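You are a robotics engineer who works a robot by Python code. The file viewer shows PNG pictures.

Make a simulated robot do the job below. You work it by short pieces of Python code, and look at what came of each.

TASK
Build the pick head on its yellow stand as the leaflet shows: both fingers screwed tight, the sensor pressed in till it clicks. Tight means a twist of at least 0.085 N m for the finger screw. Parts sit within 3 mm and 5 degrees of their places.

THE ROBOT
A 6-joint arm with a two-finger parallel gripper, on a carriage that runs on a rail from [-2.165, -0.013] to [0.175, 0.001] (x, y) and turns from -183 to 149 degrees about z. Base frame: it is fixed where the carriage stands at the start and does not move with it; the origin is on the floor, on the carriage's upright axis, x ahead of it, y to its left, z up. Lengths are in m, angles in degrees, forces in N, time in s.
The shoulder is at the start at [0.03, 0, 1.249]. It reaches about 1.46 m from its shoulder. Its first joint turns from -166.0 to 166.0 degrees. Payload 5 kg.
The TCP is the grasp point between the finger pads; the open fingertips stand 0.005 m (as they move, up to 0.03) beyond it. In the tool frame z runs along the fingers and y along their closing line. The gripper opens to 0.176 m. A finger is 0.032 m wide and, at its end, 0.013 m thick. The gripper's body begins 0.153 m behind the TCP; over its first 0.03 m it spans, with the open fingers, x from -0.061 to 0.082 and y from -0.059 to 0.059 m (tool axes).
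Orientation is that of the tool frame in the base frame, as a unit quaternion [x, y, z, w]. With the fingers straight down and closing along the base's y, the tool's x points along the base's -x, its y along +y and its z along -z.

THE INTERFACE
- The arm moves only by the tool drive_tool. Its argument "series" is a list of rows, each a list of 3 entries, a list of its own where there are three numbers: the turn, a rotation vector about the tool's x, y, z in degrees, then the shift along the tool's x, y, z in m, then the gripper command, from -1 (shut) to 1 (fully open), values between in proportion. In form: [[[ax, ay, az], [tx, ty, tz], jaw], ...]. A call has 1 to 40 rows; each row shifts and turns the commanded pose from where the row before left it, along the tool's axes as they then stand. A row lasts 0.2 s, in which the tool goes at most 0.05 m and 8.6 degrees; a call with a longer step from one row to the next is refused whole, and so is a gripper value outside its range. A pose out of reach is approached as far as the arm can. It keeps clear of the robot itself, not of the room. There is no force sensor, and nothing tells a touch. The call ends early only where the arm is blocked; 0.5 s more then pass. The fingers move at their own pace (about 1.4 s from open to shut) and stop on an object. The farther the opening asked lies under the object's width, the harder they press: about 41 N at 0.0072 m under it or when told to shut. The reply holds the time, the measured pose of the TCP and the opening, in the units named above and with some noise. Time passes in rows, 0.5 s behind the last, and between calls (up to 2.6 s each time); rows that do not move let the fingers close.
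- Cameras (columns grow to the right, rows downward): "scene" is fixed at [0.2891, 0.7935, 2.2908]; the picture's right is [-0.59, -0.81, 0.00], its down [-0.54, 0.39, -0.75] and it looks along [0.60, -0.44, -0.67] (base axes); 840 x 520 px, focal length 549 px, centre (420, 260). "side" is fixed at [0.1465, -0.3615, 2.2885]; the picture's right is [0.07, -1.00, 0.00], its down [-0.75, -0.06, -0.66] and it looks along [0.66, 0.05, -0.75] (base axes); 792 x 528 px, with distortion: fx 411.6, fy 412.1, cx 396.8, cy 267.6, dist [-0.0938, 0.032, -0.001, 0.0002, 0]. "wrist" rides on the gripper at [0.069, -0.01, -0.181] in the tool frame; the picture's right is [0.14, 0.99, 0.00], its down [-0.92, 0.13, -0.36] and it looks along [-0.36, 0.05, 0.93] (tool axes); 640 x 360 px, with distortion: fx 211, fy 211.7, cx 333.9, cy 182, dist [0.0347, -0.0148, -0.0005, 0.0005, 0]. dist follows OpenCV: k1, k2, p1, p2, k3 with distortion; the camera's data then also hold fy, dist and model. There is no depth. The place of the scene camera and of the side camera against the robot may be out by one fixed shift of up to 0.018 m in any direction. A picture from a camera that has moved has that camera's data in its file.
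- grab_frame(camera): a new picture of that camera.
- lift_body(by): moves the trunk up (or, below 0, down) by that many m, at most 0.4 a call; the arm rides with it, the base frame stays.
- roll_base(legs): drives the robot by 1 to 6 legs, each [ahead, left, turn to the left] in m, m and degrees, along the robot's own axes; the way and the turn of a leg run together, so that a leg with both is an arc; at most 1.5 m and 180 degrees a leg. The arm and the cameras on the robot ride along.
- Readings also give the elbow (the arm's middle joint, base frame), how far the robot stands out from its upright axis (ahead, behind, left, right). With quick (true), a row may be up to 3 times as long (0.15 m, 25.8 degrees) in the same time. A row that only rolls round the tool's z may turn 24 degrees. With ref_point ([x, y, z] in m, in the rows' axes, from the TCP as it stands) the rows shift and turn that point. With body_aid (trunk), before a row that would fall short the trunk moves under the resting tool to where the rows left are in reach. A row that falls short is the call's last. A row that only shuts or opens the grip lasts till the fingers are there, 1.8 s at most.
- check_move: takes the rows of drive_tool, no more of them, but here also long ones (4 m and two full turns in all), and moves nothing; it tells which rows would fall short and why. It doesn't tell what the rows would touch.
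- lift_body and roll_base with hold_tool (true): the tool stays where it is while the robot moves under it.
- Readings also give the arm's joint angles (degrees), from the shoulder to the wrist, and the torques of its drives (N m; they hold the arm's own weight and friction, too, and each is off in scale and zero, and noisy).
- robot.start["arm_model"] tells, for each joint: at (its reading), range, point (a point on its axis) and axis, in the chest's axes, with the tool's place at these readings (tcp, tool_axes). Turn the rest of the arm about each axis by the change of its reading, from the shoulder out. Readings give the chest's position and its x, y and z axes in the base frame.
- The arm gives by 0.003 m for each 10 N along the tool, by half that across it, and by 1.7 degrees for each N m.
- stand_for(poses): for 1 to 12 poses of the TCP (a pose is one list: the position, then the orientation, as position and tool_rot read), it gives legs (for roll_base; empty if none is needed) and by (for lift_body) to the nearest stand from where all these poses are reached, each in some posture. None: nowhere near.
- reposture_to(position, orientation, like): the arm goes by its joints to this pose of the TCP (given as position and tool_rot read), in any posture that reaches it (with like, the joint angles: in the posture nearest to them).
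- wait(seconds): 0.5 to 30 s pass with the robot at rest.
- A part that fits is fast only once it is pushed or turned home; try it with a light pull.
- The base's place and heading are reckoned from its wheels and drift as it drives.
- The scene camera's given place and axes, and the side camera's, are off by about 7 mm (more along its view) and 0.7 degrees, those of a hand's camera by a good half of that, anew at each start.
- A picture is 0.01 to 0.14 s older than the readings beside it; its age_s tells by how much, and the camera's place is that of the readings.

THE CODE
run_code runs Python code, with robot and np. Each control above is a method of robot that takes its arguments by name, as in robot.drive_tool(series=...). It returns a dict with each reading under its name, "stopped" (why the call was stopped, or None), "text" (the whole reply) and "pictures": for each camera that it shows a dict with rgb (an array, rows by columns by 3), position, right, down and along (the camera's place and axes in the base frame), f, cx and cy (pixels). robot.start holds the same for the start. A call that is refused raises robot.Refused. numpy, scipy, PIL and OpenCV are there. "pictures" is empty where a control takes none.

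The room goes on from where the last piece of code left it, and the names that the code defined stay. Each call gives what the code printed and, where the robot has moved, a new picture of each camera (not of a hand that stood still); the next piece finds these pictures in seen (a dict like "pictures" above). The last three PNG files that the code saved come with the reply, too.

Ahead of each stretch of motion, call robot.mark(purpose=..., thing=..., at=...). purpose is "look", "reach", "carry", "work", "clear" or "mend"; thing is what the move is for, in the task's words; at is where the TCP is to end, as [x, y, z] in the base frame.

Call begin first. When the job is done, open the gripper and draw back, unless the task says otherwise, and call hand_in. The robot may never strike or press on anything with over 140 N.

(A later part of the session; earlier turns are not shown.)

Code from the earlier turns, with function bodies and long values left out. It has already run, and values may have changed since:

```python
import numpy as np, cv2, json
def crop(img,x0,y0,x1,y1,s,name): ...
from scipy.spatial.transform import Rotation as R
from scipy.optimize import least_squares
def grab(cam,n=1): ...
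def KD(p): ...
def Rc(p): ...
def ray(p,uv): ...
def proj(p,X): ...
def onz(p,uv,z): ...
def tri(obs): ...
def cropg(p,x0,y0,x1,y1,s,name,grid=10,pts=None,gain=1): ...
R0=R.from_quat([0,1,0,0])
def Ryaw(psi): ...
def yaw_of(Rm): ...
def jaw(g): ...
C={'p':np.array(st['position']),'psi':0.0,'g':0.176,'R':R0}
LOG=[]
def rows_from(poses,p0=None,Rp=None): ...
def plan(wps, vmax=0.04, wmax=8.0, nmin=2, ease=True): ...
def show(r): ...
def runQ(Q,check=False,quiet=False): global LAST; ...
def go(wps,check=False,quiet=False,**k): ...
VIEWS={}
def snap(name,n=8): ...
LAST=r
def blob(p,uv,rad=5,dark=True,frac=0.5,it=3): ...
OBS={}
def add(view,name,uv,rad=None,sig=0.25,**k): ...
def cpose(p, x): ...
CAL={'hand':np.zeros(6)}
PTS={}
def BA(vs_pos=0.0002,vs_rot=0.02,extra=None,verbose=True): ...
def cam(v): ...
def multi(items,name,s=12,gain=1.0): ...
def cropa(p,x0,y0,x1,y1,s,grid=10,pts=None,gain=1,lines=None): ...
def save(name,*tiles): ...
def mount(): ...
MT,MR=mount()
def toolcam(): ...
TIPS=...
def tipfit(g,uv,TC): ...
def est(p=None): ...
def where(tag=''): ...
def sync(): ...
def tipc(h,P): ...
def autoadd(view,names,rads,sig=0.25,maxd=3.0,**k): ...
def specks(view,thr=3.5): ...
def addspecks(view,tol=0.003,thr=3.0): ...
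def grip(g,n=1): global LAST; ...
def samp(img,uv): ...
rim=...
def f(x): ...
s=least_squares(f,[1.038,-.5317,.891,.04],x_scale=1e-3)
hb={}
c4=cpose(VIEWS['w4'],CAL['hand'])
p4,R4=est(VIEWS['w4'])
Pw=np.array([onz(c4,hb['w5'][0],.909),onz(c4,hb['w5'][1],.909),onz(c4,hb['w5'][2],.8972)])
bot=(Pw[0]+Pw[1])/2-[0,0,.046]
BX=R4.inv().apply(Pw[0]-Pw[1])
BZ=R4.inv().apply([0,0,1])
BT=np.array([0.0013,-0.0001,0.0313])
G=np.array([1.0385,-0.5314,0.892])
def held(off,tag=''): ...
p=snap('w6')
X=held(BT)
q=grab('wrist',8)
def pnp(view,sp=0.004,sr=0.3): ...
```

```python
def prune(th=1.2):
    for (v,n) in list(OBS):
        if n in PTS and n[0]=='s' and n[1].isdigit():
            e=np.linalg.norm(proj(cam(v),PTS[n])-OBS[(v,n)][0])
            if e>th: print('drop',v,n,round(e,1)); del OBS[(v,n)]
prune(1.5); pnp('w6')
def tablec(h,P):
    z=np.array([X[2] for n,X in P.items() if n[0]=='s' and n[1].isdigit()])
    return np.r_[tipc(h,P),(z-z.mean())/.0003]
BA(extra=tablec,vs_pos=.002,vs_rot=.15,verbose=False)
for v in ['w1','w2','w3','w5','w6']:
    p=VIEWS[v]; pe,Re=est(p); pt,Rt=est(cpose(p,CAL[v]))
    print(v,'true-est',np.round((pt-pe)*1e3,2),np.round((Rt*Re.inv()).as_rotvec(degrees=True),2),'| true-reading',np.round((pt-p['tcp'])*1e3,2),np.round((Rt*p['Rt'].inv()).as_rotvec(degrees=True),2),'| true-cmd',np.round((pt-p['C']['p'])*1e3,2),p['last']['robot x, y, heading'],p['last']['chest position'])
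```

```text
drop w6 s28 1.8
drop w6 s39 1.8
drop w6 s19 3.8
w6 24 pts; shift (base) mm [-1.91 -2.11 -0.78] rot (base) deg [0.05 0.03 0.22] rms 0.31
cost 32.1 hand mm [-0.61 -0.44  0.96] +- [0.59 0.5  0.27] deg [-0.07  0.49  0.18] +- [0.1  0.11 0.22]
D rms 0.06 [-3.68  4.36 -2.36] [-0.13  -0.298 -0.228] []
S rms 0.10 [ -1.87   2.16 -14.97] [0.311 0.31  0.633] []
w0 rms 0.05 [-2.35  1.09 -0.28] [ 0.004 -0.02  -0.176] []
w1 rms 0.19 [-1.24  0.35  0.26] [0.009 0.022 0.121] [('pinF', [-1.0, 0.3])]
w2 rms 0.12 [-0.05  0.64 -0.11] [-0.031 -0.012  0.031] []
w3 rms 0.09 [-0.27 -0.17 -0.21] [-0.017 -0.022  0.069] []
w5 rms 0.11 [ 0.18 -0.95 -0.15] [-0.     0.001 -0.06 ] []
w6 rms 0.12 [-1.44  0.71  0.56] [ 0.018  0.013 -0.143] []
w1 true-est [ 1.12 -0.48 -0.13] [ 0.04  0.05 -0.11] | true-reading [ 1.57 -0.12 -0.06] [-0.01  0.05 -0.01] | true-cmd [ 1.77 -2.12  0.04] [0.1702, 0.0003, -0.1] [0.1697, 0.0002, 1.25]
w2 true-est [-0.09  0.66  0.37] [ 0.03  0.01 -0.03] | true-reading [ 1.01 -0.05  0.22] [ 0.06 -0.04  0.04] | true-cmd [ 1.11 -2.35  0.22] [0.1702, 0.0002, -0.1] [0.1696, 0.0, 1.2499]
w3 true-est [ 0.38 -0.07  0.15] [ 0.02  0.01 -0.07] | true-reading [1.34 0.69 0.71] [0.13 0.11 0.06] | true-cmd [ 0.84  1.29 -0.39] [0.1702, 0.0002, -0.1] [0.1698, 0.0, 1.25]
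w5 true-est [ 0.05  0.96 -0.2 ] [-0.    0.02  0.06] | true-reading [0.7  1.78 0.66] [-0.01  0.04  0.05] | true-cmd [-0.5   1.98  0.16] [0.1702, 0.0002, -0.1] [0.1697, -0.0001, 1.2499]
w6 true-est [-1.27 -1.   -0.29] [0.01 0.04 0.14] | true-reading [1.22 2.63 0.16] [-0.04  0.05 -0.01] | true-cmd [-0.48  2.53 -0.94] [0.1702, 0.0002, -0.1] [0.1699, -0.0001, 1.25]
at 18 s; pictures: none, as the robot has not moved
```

```python
def rebase(p):
    if 'raw' not in p: p['raw']={k:np.array(p[k]) for k in('position','right','down','along')}
    Re=R.from_matrix(Rc(p['raw'])@MR.T); dv=(p['Rt']*Re.inv()).as_rotvec()*[.25,.25,.7]
    Rt=R.from_rotvec(dv)*Re
    p['position']=p['tcp']+Rt.apply(MT); p['right'],p['down'],p['along']=(Rt.as_matrix()@MR).T
    return p
for v,p in VIEWS.items():
    if 'Rt' in p: rebase(p); CAL[v]=np.zeros(6)
def snap(name,n=8):
    p=grab('wrist',n); p['C']=dict(C); p['last']={k:v for k,v in LAST.items() if k!='pictures'}
    p['tcp']=np.array(LAST['position']); p['Rt']=R.from_quat(LAST['tool_rot'])
    pe,_=est(p); rebase(p); VIEWS[name]=p; CAL[name]=np.zeros(6)
    print(name,'camera data - reading mm',np.round((pe-p['tcp'])*1e3,1))
    return p
def tpose(v): return est(cpose(VIEWS[v],CAL[v]))
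BA(extra=tablec,vs_pos=.0005,vs_rot=.06,verbose=False)
TC=toolcam(); print(TC['position'])
for g,uv in TIPS.items(): tipfit(g,np.array(uv),TC)
for n in PTS:
    if not(n[0]=='s' and n[1].isdigit()) and n[0]!='j': print(n,PTS[n])
print('table',np.mean([X[2] for n,X in PTS.items() if n[0]=='s' and n[1].isdigit()]))
```

```text
cost 33.4 hand mm [-0.21 -0.6   0.9 ] +- [0.39 0.38 0.24] deg [-0.05  0.39  0.4 ] +- [0.07 0.06 0.11]
D rms 0.06 [-5.19  4.94 -4.15] [-0.115 -0.156 -0.024] []
S rms 0.10 [ -4.98   1.39 -14.98] [0.344 0.458 0.812] []
w0 rms 0.06 [ 0.17 -0.23 -0.67] [-0.025  0.05  -0.128] []
w1 rms 0.20 [-0.02 -0.11  0.2 ] [0.017 0.009 0.051] [('pinF', [-1.0, 0.3])]
w2 rms 0.13 [ 0.25 -0.32  0.02] [0.015 0.002 0.002] []
w3 rms 0.09 [-0.3   0.24 -0.11] [-0.015  0.004  0.003] []
w5 rms 0.11 [-0.13  0.22 -0.17] [-0.023 -0.01  -0.033] []
w6 rms 0.12 [ 0.09 -0.27 -0.  ] [ 0.016 -0.003 -0.012] []
[ 0.0675 -0.0103 -0.1794]
0.1759 [ 0.14 -0.08 -1.15 15.76] [ 0.1 -0.  -0.1 -0.  -0.1 -0.   0.1  0.1]
0.1655 [ 0.13 -0.1   3.17 16.05] [ 0.   0.  -0.  -0.   0.1 -0.  -0.1  0. ]
0.1502 [ 0.28 -0.17  8.72 16.02] [-0.   0.3 -0.   0.1 -0.  -0.3  0.1 -0.1]
rack_n [ 0.5916 -0.6648  0.894 ]
bB [ 0.7329 -0.4919  0.8972]
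bh4 [ 0.6877 -0.4637  0.9088]
bh1 [ 0.7667 -0.451   0.9087]
A_o [ 0.6796 -0.5993  0.8706]
A_i [ 0.6758 -0.587   0.8705]
B_o [ 0.5725 -0.5768  0.8703]
st_BR [ 0.9798 -0.5809  0.8736]
st_FR [ 0.9794 -0.485   0.8736]
st_FL [ 1.0954 -0.4844  0.8736]
rack_f [ 0.7636 -0.6635  0.8941]
st_BL [ 1.0957 -0.5801  0.8737]
bc1 [ 0.7218 -0.5058  0.8966]
bc2 [ 0.7476 -0.5012  0.8967]
pinN [ 1.01   -0.5322  0.9026]
pinF [ 1.0659 -0.5323  0.9025]
keyhole [ 0.6179 -0.6641  0.893 ]
scr1top [ 0.7375 -0.6642  0.9046]
scr2top [ 0.7026 -0.6641  0.9047]
senstop [ 0.6658 -0.6647  0.9252]
table 0.8630429170644506
at 18 s; pictures: none, as the robot has not moved
```

```python
s=least_squares(lambda x:np.concatenate([np.linalg.norm(onz(cam(v),np.array(u),x[2])[:,:2]-x[:2],axis=1)-x[3] for v,u in rim.items()]),[1.038,-.5317,.891,.04],x_scale=1e-3,loss='soft_l1',f_scale=.0004); print(s.x)
SC=np.mean([PTS[k] for k in('st_BR','st_FR','st_FL','st_BL')],0); d=PTS['st_BL']+PTS['st_FL']-PTS['st_BR']-PTS['st_FR']; d2=PTS['st_FR']+PTS['st_FL']-PTS['st_BR']-PTS['st_BL']
SYAW=np.degrees(np.arctan2(d[1],d[0])); print(SC,SYAW,np.degrees(np.arctan2(-d2[0],d2[1])))
hb['w6']=np.array([blob(VIEWS['w6'],u,rr) for u,rr in [((285.8,179.2),7),((380.4,190.7),7),((339.4,140.8),11)]]); print(hb['w6'].ravel())
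# body model: threaded holes +-40 mm at 46 mm height, bracket hole 34.7 mm ahead at 34.3 mm
b0=(PTS['bh1']+PTS['bh4'])/2; ax=PTS['bh1']-PTS['bh4']; ax/=np.linalg.norm(ax); ay=np.cross([0,0,1],ax); print('bracket in body',(PTS['bB']-b0)@ax,(PTS['bB']-b0)@ay,(PTS['bB']-b0)[2],np.linalg.norm(PTS['bh1']-PTS['bh4']))
BM=np.array([PTS['bh1']-b0,PTS['bh4']-b0,PTS['bB']-b0])@np.array([ax,ay,[0,0,1]]).T+[0,0,.046]
c6=cam('w6'); p6,R6=tpose('w6'); p3,R3=tpose('w3')
Rb=R6*R3.inv()*R.from_euler('z',np.arctan2(ax[1],ax[0]))
def f(x): return (proj(c6,x[:3]+(R.from_euler('z',x[3])*Rb).apply(BM))-hb['w6']).ravel()
s=least_squares(f,[1.038,-.532,.908,0],x_scale=1e-3); Rb2=R.from_euler('z',s.x[3])*Rb
print('body bottom',s.x[:3],'res',np.round(s.fun,2),'euler',Rb2.as_euler('zyx',degrees=True),'up',np.degrees(Rb2.apply([0,0,1])[:2]))
BT=R6.inv().apply(s.x[:3]-p6); print(BT, p6, LAST['position'])
```

```text
[ 1.0378 -0.5322  0.892   0.0436]
[ 1.0376 -0.5326  0.8736] 0.33962534986265147 0.20849571241584555
[286.0057 178.678  380.5905 190.6317 339.7387 140.3065]
bracket in body 0.00010694539303254859 -0.03494571869457841 -0.011619291426480771 0.08004331746292637
body bottom [ 1.0373 -0.531   0.9083] res [ 0.01 -0.16  0.15  0.   -0.15  0.15] euler [-179.9386   -0.2681    0.722 ] up [-0.2681 -0.722 ]
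[0.0021 0.0001 0.0305] [ 1.0371 -0.5333  0.9388] [1.0371, -0.5336, 0.9389]
at 18 s; pictures: none, as the robot has not moved
```

```python
TB=R.identity()
def Ryaw(psi): return TB*R.from_euler('z',psi,degrees=True)*R0
def meas():
    return np.array(LAST['position']),R.from_quat(LAST['tool_rot'])
def nudge(dp,drot=(0,0,0),about=None,n=2,g=None,pre=0,quiet=False):
    # small move given in base axes; drot in degrees about the point 'about' (tool axes); the first 'pre' rows take all of the sideways part
    global LAST,TB
    dp=np.array(dp,float); off=np.zeros(3) if about is None else np.array(about); g=C['g'] if g is None else g
    P0=C['p']+C['R'].apply(off); poses=[]
    for i in range(1,n+1):
        a=i/n; b=min(1,i/pre) if pre else a
        Rq=R.from_rotvec(np.array(drot,float)*b,degrees=True)*C['R']
        poses.append((P0+dp*[b,b,a]-Rq.apply(off),Rq,g))
    r=robot.drive_tool(series=rows_from(poses))
    q,Rq,_=poses[-1]; psi=C['psi']+drot[2]
    C.update(p=q,R=Rq,psi=psi,g=g); TB=Rq*(R.from_euler('z',psi,degrees=True)*R0).inv()
    LAST=r; LOG.append((dict(C),{k:v for k,v in r.items() if k!='pictures'}))
    if not quiet: show(r)
    return r
def upfix(u): # base rotation vector (deg) that brings the up vector u to the vertical
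    return np.degrees(np.cross(u,[0,0,1]))
G=np.array([1.0378,-0.5324,0.892])
dr=upfix(Rb2.apply([0,0,1])); dr[2]=0.25; print(dr)
RbT=R6.inv()*Rb2
r=nudge([G[0]-s.x[0],G[1]-s.x[1],-0.004],dr,about=BT,n=2)
p=snap('w7'); autoadd('w7',['st_FR','st_FL'],[.009,.009]); pnp('w7',.0005,.06); addspecks('w7',.002,2.0); pnp('w7',.0005,.06)
p7,R7=tpose('w7'); print('bottom - goal mm',(p7+R7.apply(BT)-G)*1e3,(R7*RbT).as_euler('zyx',degrees=True))
```

```text
[-0.722   0.2681  0.25  ]
t 19.2 pos [ 1.0382 -0.5345  0.9361] dev mm [-1.2 -0.   0.1] yaw -89.68 (cmd -89.20) tilt [-0.32 -0.  ] gap 0.1099 stop None
   q [32.4, 61.7, 0.0, 65.4, -0.3, 53.0, 57.4] tau [1.45, -81.49, 1.33, -15.6, -0.43, 0.88, -0.04]
w7 camera data - reading mm [2.  3.1 0.6]
st_FR [285.8 109.7] [-0.19  0.15]
st_FL [390.6 124.6] [0.12 0.12]
w7 2 pts; shift (base) mm [ 0.02  0.08 -0.21] rot (base) deg [ 0.01 -0.   -0.  ] rms 0.09
w7 40 specks 39 matched
w7 29 pts; shift (base) mm [ 0.43  0.13 -0.34] rot (base) deg [-0.02  0.05 -0.03] rms 0.19
bottom - goal mm [ 0.5994  0.0218 13.2413] [-179.9539    0.1403    0.3681]
at 19 s; pictures: scene, wrist, side
```

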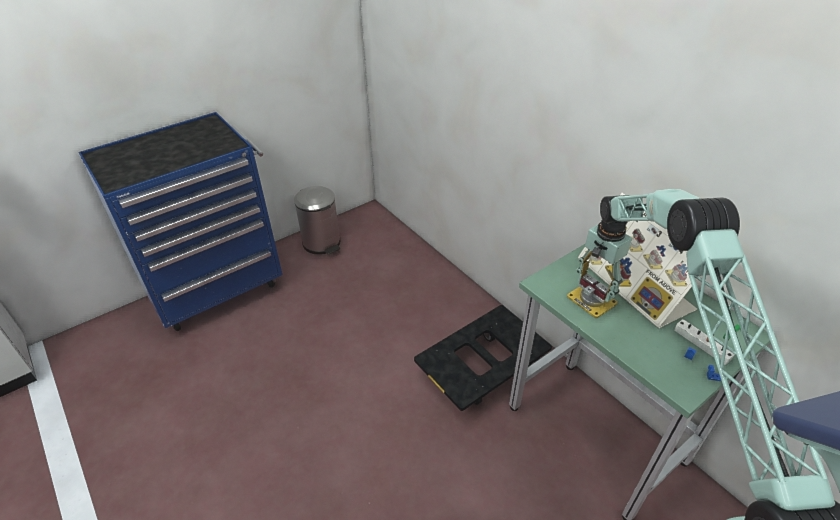

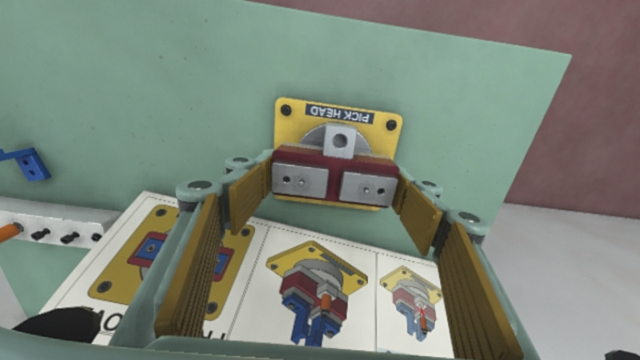

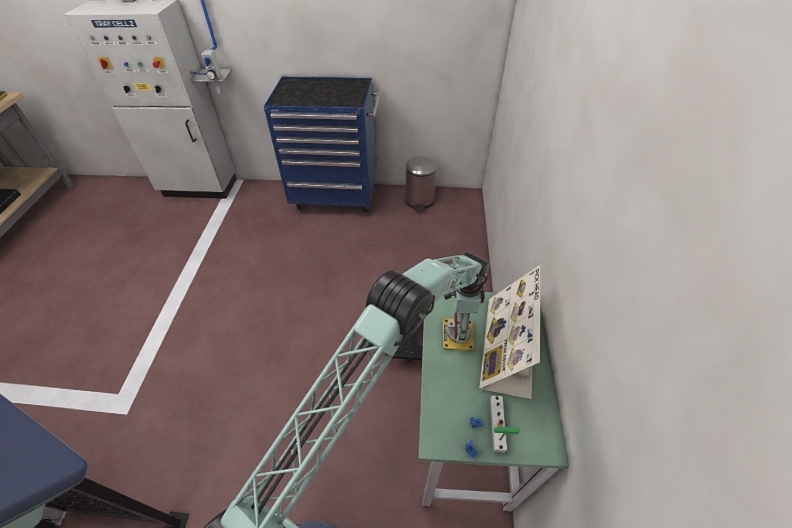

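```python
r=nudge([-0.0004,0,-0.0145],n=6,pre=1)
p=snap('w8'); autoadd('w8',['st_FR','st_FL'],[.009,.009]); pnp('w8',.0005,.06)
hb['w8']=np.array([blob(VIEWS['w8'],u,rr) for u,rr in [((285.8,179.2),7),((380.4,190.7),7),((339.4,140.8),11)]]); print(hb['w8'].ravel(), hb['w6'].ravel())
p8,R8=tpose('w8'); print('bottom - goal mm',(p8+R8.apply(BT)-G)*1e3,(R8*RbT).as_euler('zyx',degrees=True))
```

```text
t 20.9 pos [ 1.0378 -0.5342  0.9227] dev mm [-1.2  0.3  1.2] yaw -89.35 (cmd -89.20) tilt [-0.24 -0.41] gap 0.1099 stop None
   q [32.4, 62.4, 0.0, 65.7, -0.6, 51.9, 57.3] tau [-0.41, -75.41, 2.26, -13.1, -0.37, 0.17, -0.03]
w8 camera data - reading mm [2.8 1.5 1.8]
st_FR [283.6 110.1] [ 0.01 -0.17]
st_FL [394.4 126.5] [-0.14 -0.36]
w8 2 pts; shift (base) mm [ 0.07 -0.16  0.16] rot (base) deg [-0.01 -0.01 -0.01] rms 0.08
[286.0528 178.7916 380.5329 190.6397 339.7417 140.3982] [286.0057 178.678  380.5905 190.6317 339.7387 140.3065]
bottom - goal mm [ 0.1387 -0.1015  0.3208] [-179.5702   -0.0487    0.0422]
at 21 s; pictures: scene, wrist, side
```

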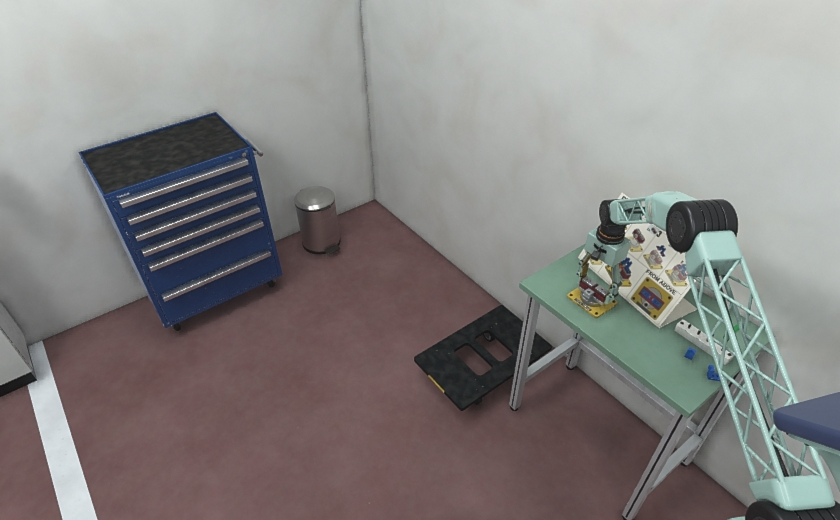

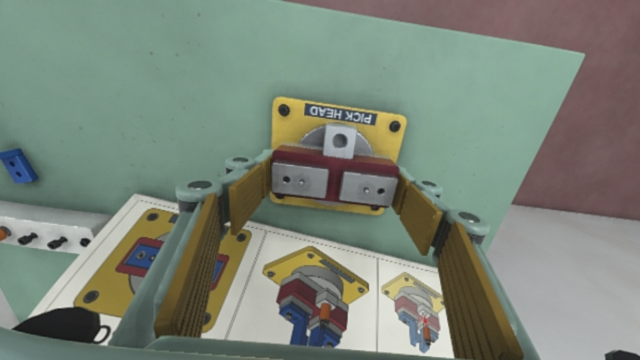

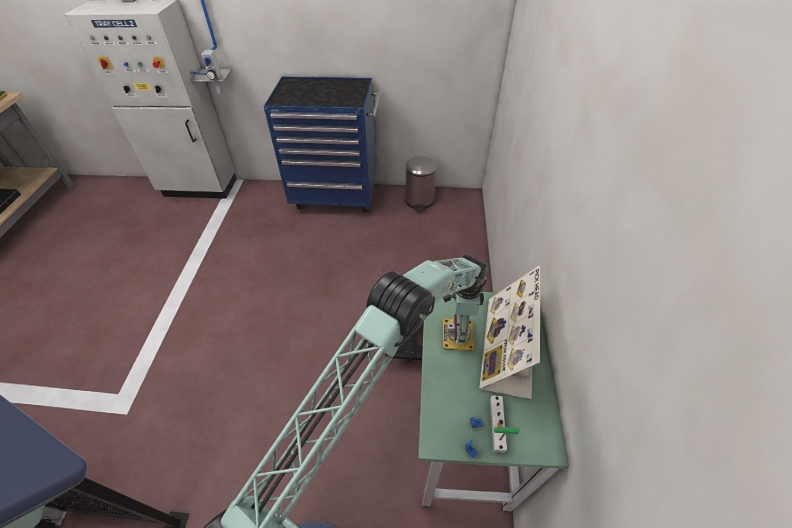

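```python
robot.mark(purpose='work',thing='pick head body',at=[1.038,-0.534,0.922])
r=nudge([0,0,-0.004],n=2)
p=snap('w9'); autoadd('w9',['st_FR','st_FL'],[.009,.009]); pnp('w9',.0005,.06)
hb['w9']=np.array([blob(VIEWS['w9'],u,rr) for u,rr in [((285.8,179.2),7),((380.4,190.7),7),((339.4,140.8),11)]]); print(hb['w9'].ravel())
p9,R9=tpose('w9'); print('bottom - goal mm',(p9+R9.apply(BT)-G)*1e3,(R9*RbT).as_euler('zyx',degrees=True))
```

```text
t 21.4 pos [ 1.0379 -0.5341  0.9227] dev mm [-1.1  0.4  5.2] yaw -89.35 (cmd -89.20) tilt [-0.24 -0.41] gap 0.1099 stop None
   q [32.4, 62.5, 0.0, 65.5, -0.6, 52.0, 57.2] tau [1.53, -67.9, 2.46, -14.09, -0.47, -0.25, -0.01]
w9 camera data - reading mm [2.7 1.5 1.7]
st_FR [283.6 110.1] [ 0.13 -0.29]
st_FL [394.3 126.6] [ 0.   -0.31]
w9 2 pts; shift (base) mm [-0.02 -0.21  0.13] rot (base) deg [-0.01  0.   -0.  ] rms 0.05
[285.9829 178.7384 380.5437 190.6462 339.7377 140.3712]
bottom - goal mm [ 0.1327 -0.0493  0.2971] [-179.5431   -0.0393    0.0544]
at 21 s; pictures: scene, wrist, side
```

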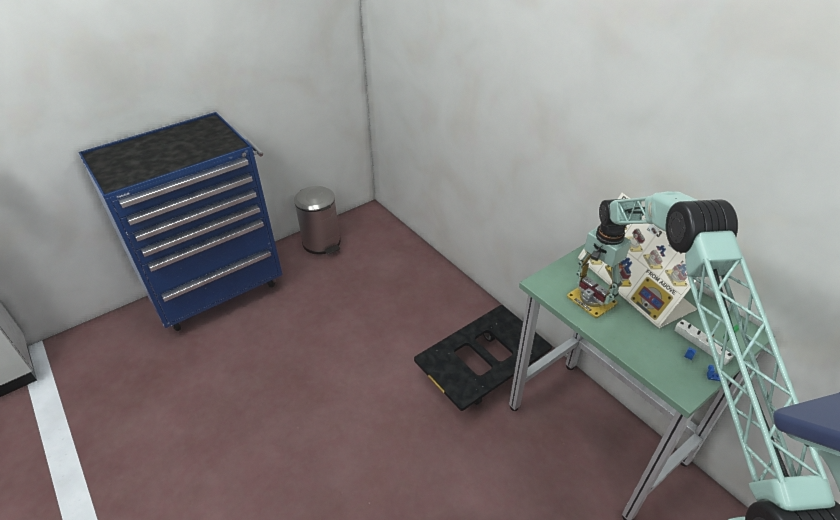

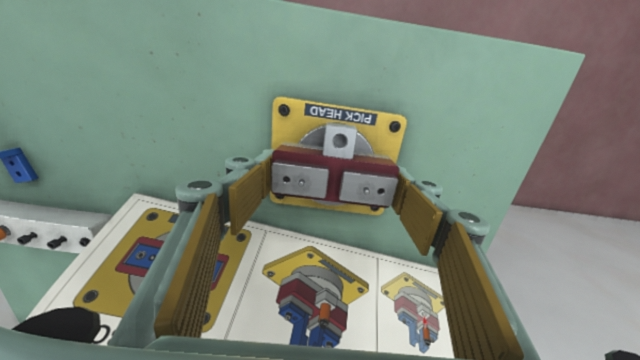

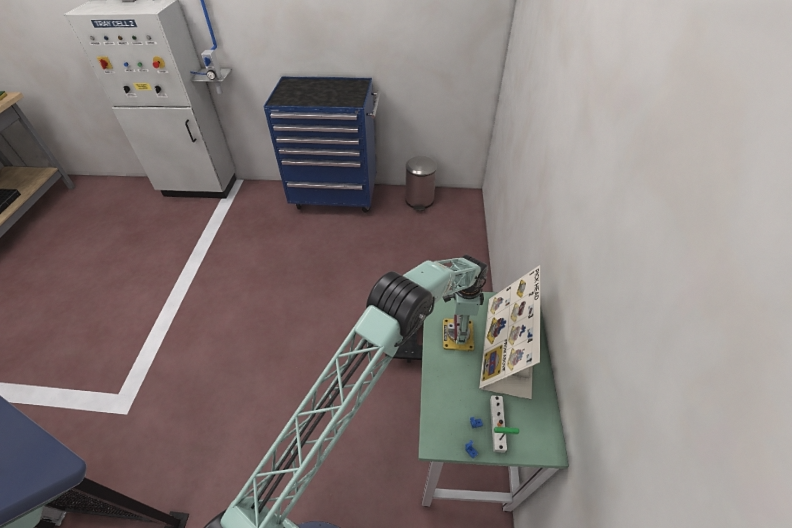

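```python
TC=toolcam()
def ontool(uv,axis,val):
    d=ray(TC,uv); o=TC['position']; return o+d*(val-o[axis])/d[axis]
for v,g,pts in [('w0',.176,dict(k2=(175,161),k2out=(155,165),k1=(92,192),k1out=(56,201),k2r=(487,200),k1r=(560,246),k1rout=(589,260))),('w3',.132,dict(k2=(221.5,160),k2out=(206,162),k1=(171,185.5),k1out=(143.5,192),k1r=(493,224),k1rout=(516,236),k2r=(445,188))),('w5',.110,dict(k2=(240,159.5),k2out=(224.5,162),k1=(199.5,184.5),k1out=(176,191),k1r=(469,217),k2r=(427,184)))]:
    print(v,{k:np.round(ontool(u,0,.018)*1e3).tolist() for k,u in pts.items()})
c1=cam('w1'); cD=cam('D'); cS=cam('S')
print('handle front top',tri([(c1,(262,118.5)),(cD,(494.5,429)),(cS,(725,335.5))]))
print('handle back top',tri([(c1,(200,54)),(cD,(518,430)),(cS,(738.5,325.5))]))
for n,obs in {'A top back L':[('w2',(412.4,78)),('w3',(447,42.5)),('w5',(75,219)),('w1',(283.5,161))],'A top back R':[('w2',(435.6,77.8)),('w3',(483.5,42.5)),('w5',(58.5,222.3))]}.items():
    print(n,tri([(cam(v),u) for v,u in obs]))
save('a.png',cropa(VIEWS['w3'],415,0,570,135,8,gain=1.3))
```

```text
w0 {'k2': [18.0, -103.0, -49.0], 'k2out': [18.0, -107.0, -60.0], 'k1': [18.0, -104.0, -97.0], 'k1out': [18.0, -108.0, -106.0], 'k2r': [18.0, 102.0, -50.0], 'k1r': [18.0, 103.0, -98.0], 'k1rout': [18.0, 108.0, -106.0]}
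w3 {'k2': [18.0, -81.0, -36.0], 'k2out': [18.0, -87.0, -44.0], 'k1': [18.0, -82.0, -83.0], 'k1out': [18.0, -88.0, -92.0], 'k1r': [18.0, 81.0, -84.0], 'k1rout': [18.0, 86.0, -93.0], 'k2r': [18.0, 80.0, -36.0]}
w5 {'k2': [18.0, -71.0, -30.0], 'k2out': [18.0, -77.0, -39.0], 'k1': [18.0, -72.0, -78.0], 'k1out': [18.0, -77.0, -88.0], 'k1r': [18.0, 71.0, -79.0], 'k2r': [18.0, 68.0, -32.0]}
handle front top (array([ 0.6196, -0.6316,  0.9813]), [array([1.3, 0.3]), array([ 0.4, -0.5]), array([0.2, 0.3])])
handle back top (array([ 0.6183, -0.7059,  0.9814]), [array([1.2, 1. ]), array([0.2, 0.2]), array([-0.1, -0.3])])
A top back L (array([ 0.6757, -0.5815,  0.8904]), [array([ 5.5, -1.4]), array([5.5, 0.3]), array([ 6.1, -2.9]), array([-1.8,  3. ])])
A top back R (array([ 0.6626, -0.5827,  0.9062]), [array([-0.1, -0.1]), array([ 0.2, -0.8]), array([-0.3, -0.4])])
at 21 s; pictures: a.png
```

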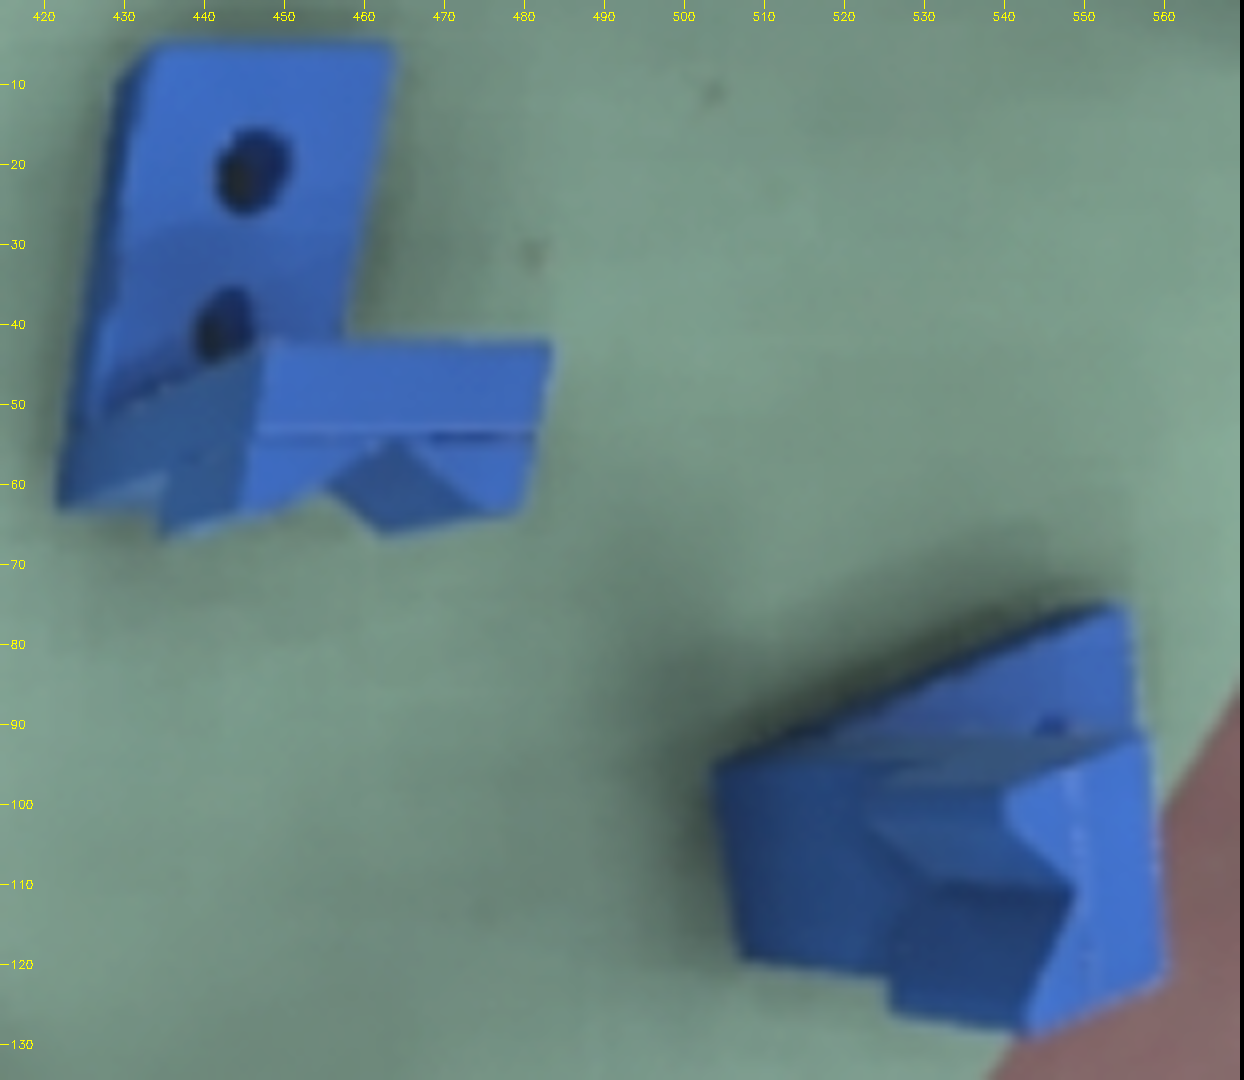

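```python
c3=cam('w3'); a0=PTS['A_i']; ua=PTS['A_i']-PTS['A_o']; print(np.linalg.norm(ua)); ua[2]=0; ua/=np.linalg.norm(ua); va=np.cross([0,0,1],ua)
print('A dir',np.degrees(np.arctan2(ua[1],ua[0])))
for n,u,z in [('outerL',(433.5,4.8),.8706),('outerR',(464,4.8),.8706),('outerLb',(429,9.5),.863),('innerLb',(421.3,63.3),.863),('rootL',(427,52),.8706),('topbL',(447.3,42.3),.907),('topbR',(483.6,42.3),.907),('topmL',(446,53.3),.907),('topmR',(481.5,53.3),.907),('vL',(444.5,63.5),.907),('vR',(479.7,63.5),.907),('vc',(463.5,54),.907)]:
    X=onz(c3,u,z)-a0; print(n,round(X@ua*1e3,1),round(X@va*1e3,1))
save('a.png',cropa(seen['scene'],560,210,650,330,8),cropa(VIEWS['w1'],310,100,355,155,16,grid=5,gain=1.3))
```

```text
0.012855881090644923
A dir 107.20276472618147
outerL -23.2 -11.4
outerR -22.9 11.8
outerLb -22.6 -11.5
innerLb 14.5 -11.9
rootL 7.4 -11.3
topbL 8.1 -12.9
topbR 8.5 10.9
topmL 14.3 -12.5
topmR 14.7 11.1
vL 20.2 -12.4
vR 20.7 11.4
vc 14.9 -0.8
at 21 s; pictures: a.png
```

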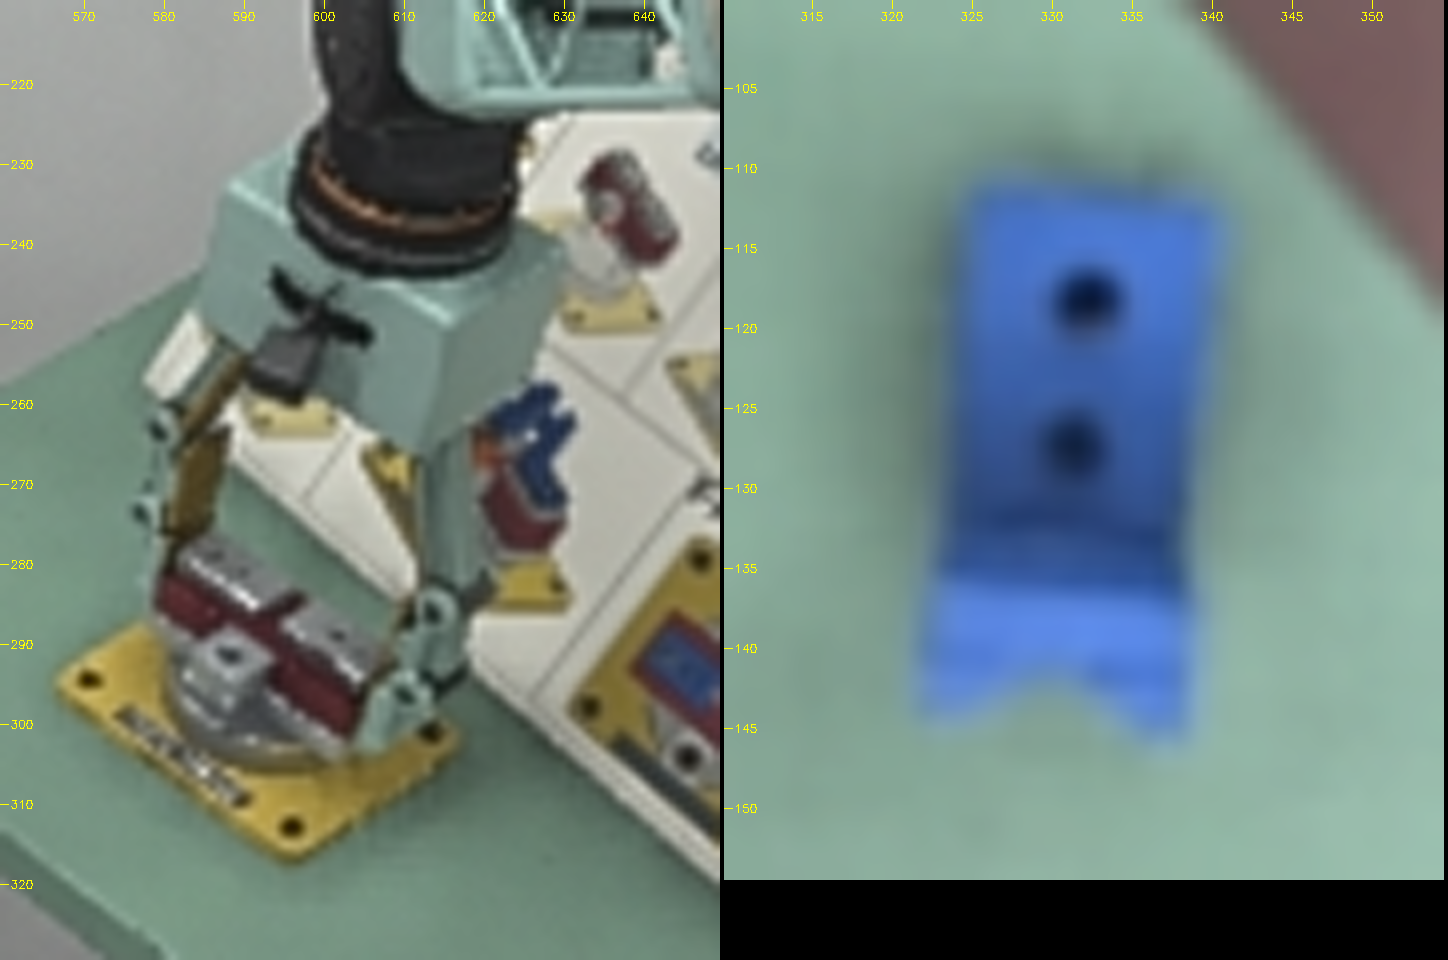

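```python
robot.mark(purpose='clear',thing='pick head body',at=[1.03,-0.535,0.985])
p0=C['p'].copy(); ps=C['psi']
TB=R.from_rotvec([-0.25,0.12,0],degrees=True)
Q=np.array([[*(p0+[0,0,.005]),ps,.094],[*(p0+[0,0,.0052]),ps,.13],[*(p0+[0,0,.0054]),ps,.13],[*(p0+[0,0,.0056]),ps,.13],[*(p0+[0,0,.012]),ps,.13],[*(p0+[0,0,.03]),ps,.13],[*(p0+[0,0,.052]),ps,.13],[*(p0+[-.004,0,.066]),ps,.13]])
r=runQ(Q)
p=snap('w10'); autoadd('w10',['st_FR','st_FL'],[.009,.009]); pnp('w10',.0005,.06); addspecks('w10',.002,2.0); pnp('w10',.0005,.06)
save('a.png',cropa(p,270,95,410,205,9))
```

```text
t 23.9 pos [ 1.0345 -0.5345  0.9845] dev mm [-0.5 -0.   1. ] yaw -89.35 (cmd -89.20) tilt [ 0.33 -0.16] gap 0.1295 stop None
   q [32.7, 58.7, 0.0, 66.2, 0.1, 54.9, 56.5] tau [0.33, -76.27, 0.72, -14.67, -0.47, 0.95, -0.28]
w10 camera data - reading mm [ 2.3  2.4 -0.2]
st_FR [295.9 107.9] [ 0.31 -0.38]
st_FL [383.5 120.9] [ 0.57 -0.18]
w10 2 pts; shift (base) mm [-0.31 -0.28 -0.13] rot (base) deg [-0.02  0.02  0.  ] rms 0.1
w10 31 specks 31 matched
w10 25 pts; shift (base) mm [-0.37 -0.37 -0.7 ] rot (base) deg [-0.01  0.01  0.05] rms 0.25
at 24 s; pictures: scene, wrist, side, a.png
```

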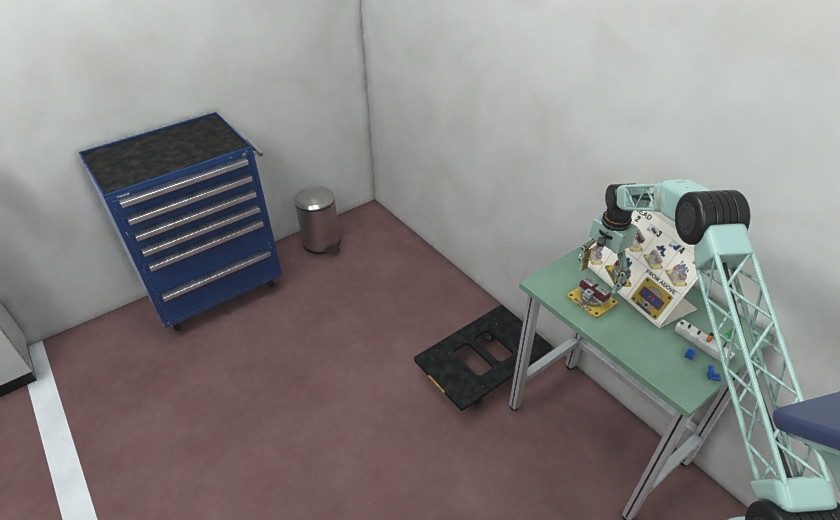

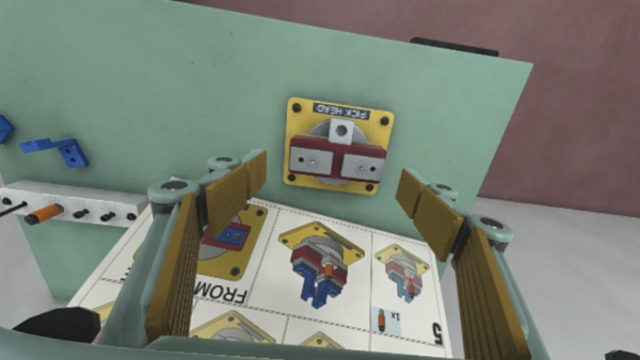

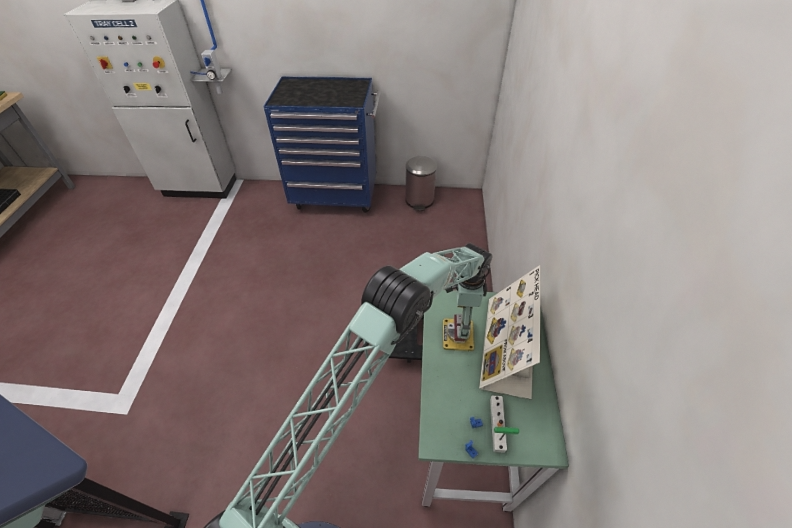

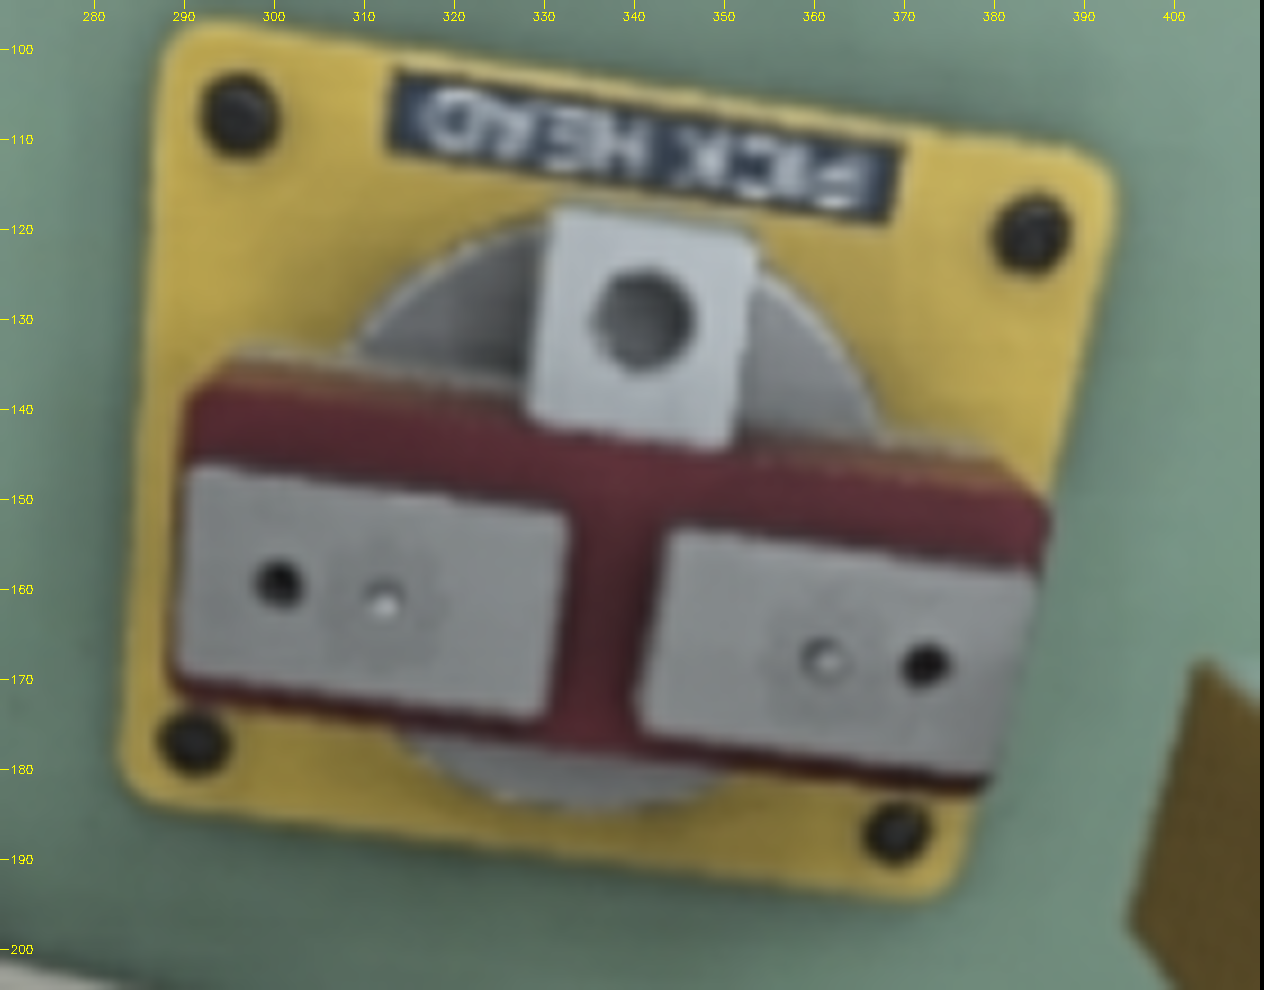

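```python
add('w10','hN',(300.6,159.5),5); add('w10','hF',(372.5,168.5),5); add('w10','hS',(341,130.2),8.5,frac=.7); add('w10','st_BL',(369.3,187.1),5.3)
for n,z in [('hN',.9381),('hF',.9381),('hS',.9265)]: PTS[n]=onz(cam('w10'),OBS[('w10',n)][0],z); print(n,PTS[n])
gA=a0+ua*0.002; print(gA)
robot.mark(purpose='reach',thing='first finger',at=[0.6752,-0.5851,0.8905])
r=go([((0.95,-0.535,0.995),-86,0.10),((0.72,-0.572,0.985),-74,0.042),((gA[0],gA[1],0.945),-72.8,0.042)])
p=snap('w11')
cropg(p,0,0,640,360,2,'a.png',grid=20)
```

```text
hN [ 0.998  -0.5334  0.9381]
hF [ 1.0782 -0.5325  0.9381]
hS [ 1.0377 -0.4977  0.9265]
[ 0.6752 -0.5851  0.8705]
t 26.7 pos [ 0.6738 -0.5834  0.9459] dev mm [-1.4  1.7  0.9] yaw -73.17 (cmd -72.80) tilt [0.07 0.09] gap 0.0422 stop None
   q [50.9, 45.4, 0.0, 106.8, 0.2, 27.8, 22.1] tau [0.63, -60.77, 3.37, -8.75, -0.33, 1.01, -0.11]
w11 camera data - reading mm [1.9 2.9 0.6]
at 27 s; pictures: scene, wrist, side, a.png
```

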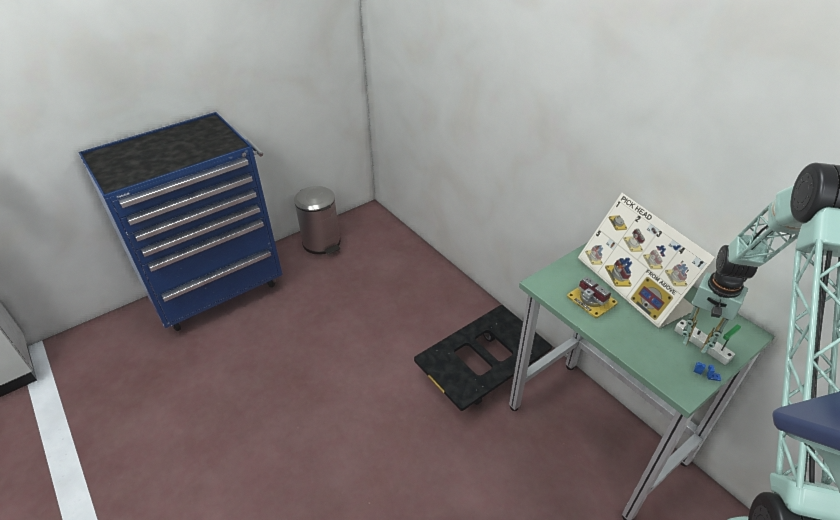

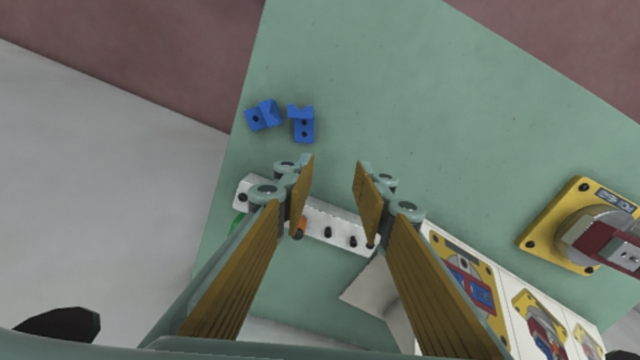

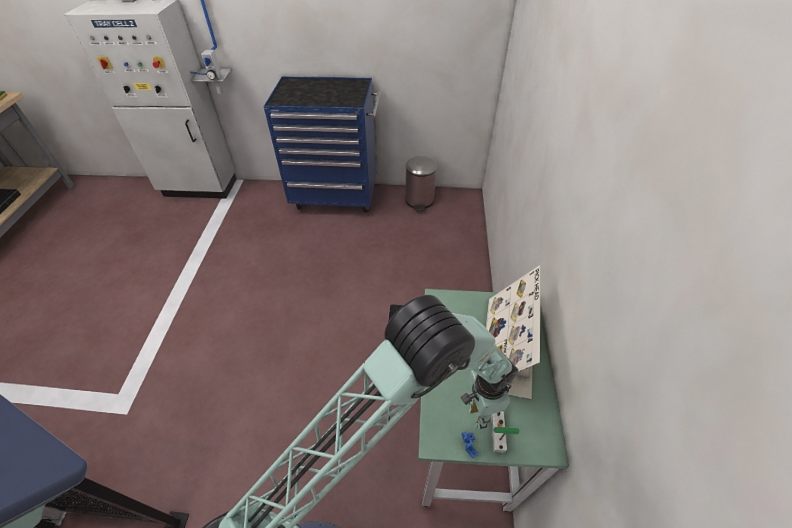

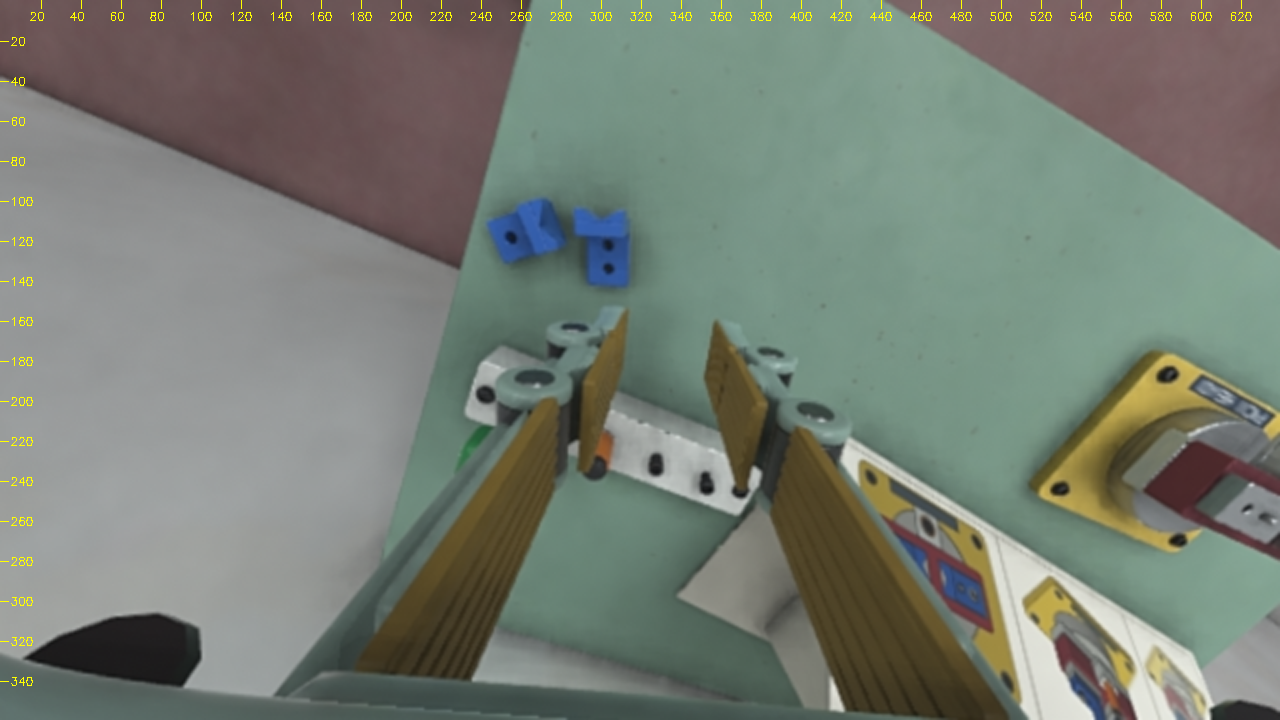

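```python
p=VIEWS['w11']
autoadd('w11',['st_FR','st_BR'],[.009,.009]); add('w11','rack_n',(242.5,197),6.5); pnp('w11',.0005,.06); addspecks('w11',.002,2.0); pnp('w11',.0005,.06)
c=cam('w11')
for n,u in [('A_i',(303.6,121.8)),('A_o',(303.8,133.6)),('B_o',(255.2,118.2))]:
    u2=blob(p,u,5); print(n,u2,onz(c,u2,.8705),'was',PTS[n])
save('a.png',cropa(p,235,90,325,150,13,grid=5,gain=1.3))
save('b.png',cropa(p,270,145,410,255,9,gain=1.3))
S2=grab('scene',8); D2=grab('side',8)
save('c.png',cropa(S2,670,320,750,395,9),cropa(D2,450,390,525,465,9))
```

```text
st_FR [582.2 186.3] [1.11 0.66]
st_BR [528.9 243.3] [0.7  0.71]
w11 3 pts; shift (base) mm [-0.34  0.27 -0.64] rot (base) deg [ 0.01  0.05 -0.01] rms 0.09
w11 40 specks 34 matched
w11 31 pts; shift (base) mm [ 0.12  0.58 -0.52] rot (base) deg [-0.01  0.08 -0.05] rms 0.2
A_i [303.6169 121.9413] [ 0.6245 -0.5573  0.8705] was [ 0.6758 -0.587   0.8705]
A_o [303.8434 133.6974] [ 0.6296 -0.5696  0.8705] was [ 0.6796 -0.5993  0.8706]
B_o [255.2843 118.2737] [ 0.5727 -0.5766  0.8705] was [ 0.5725 -0.5768  0.8703]
at 27 s; pictures: a.png, b.png, c.png
```

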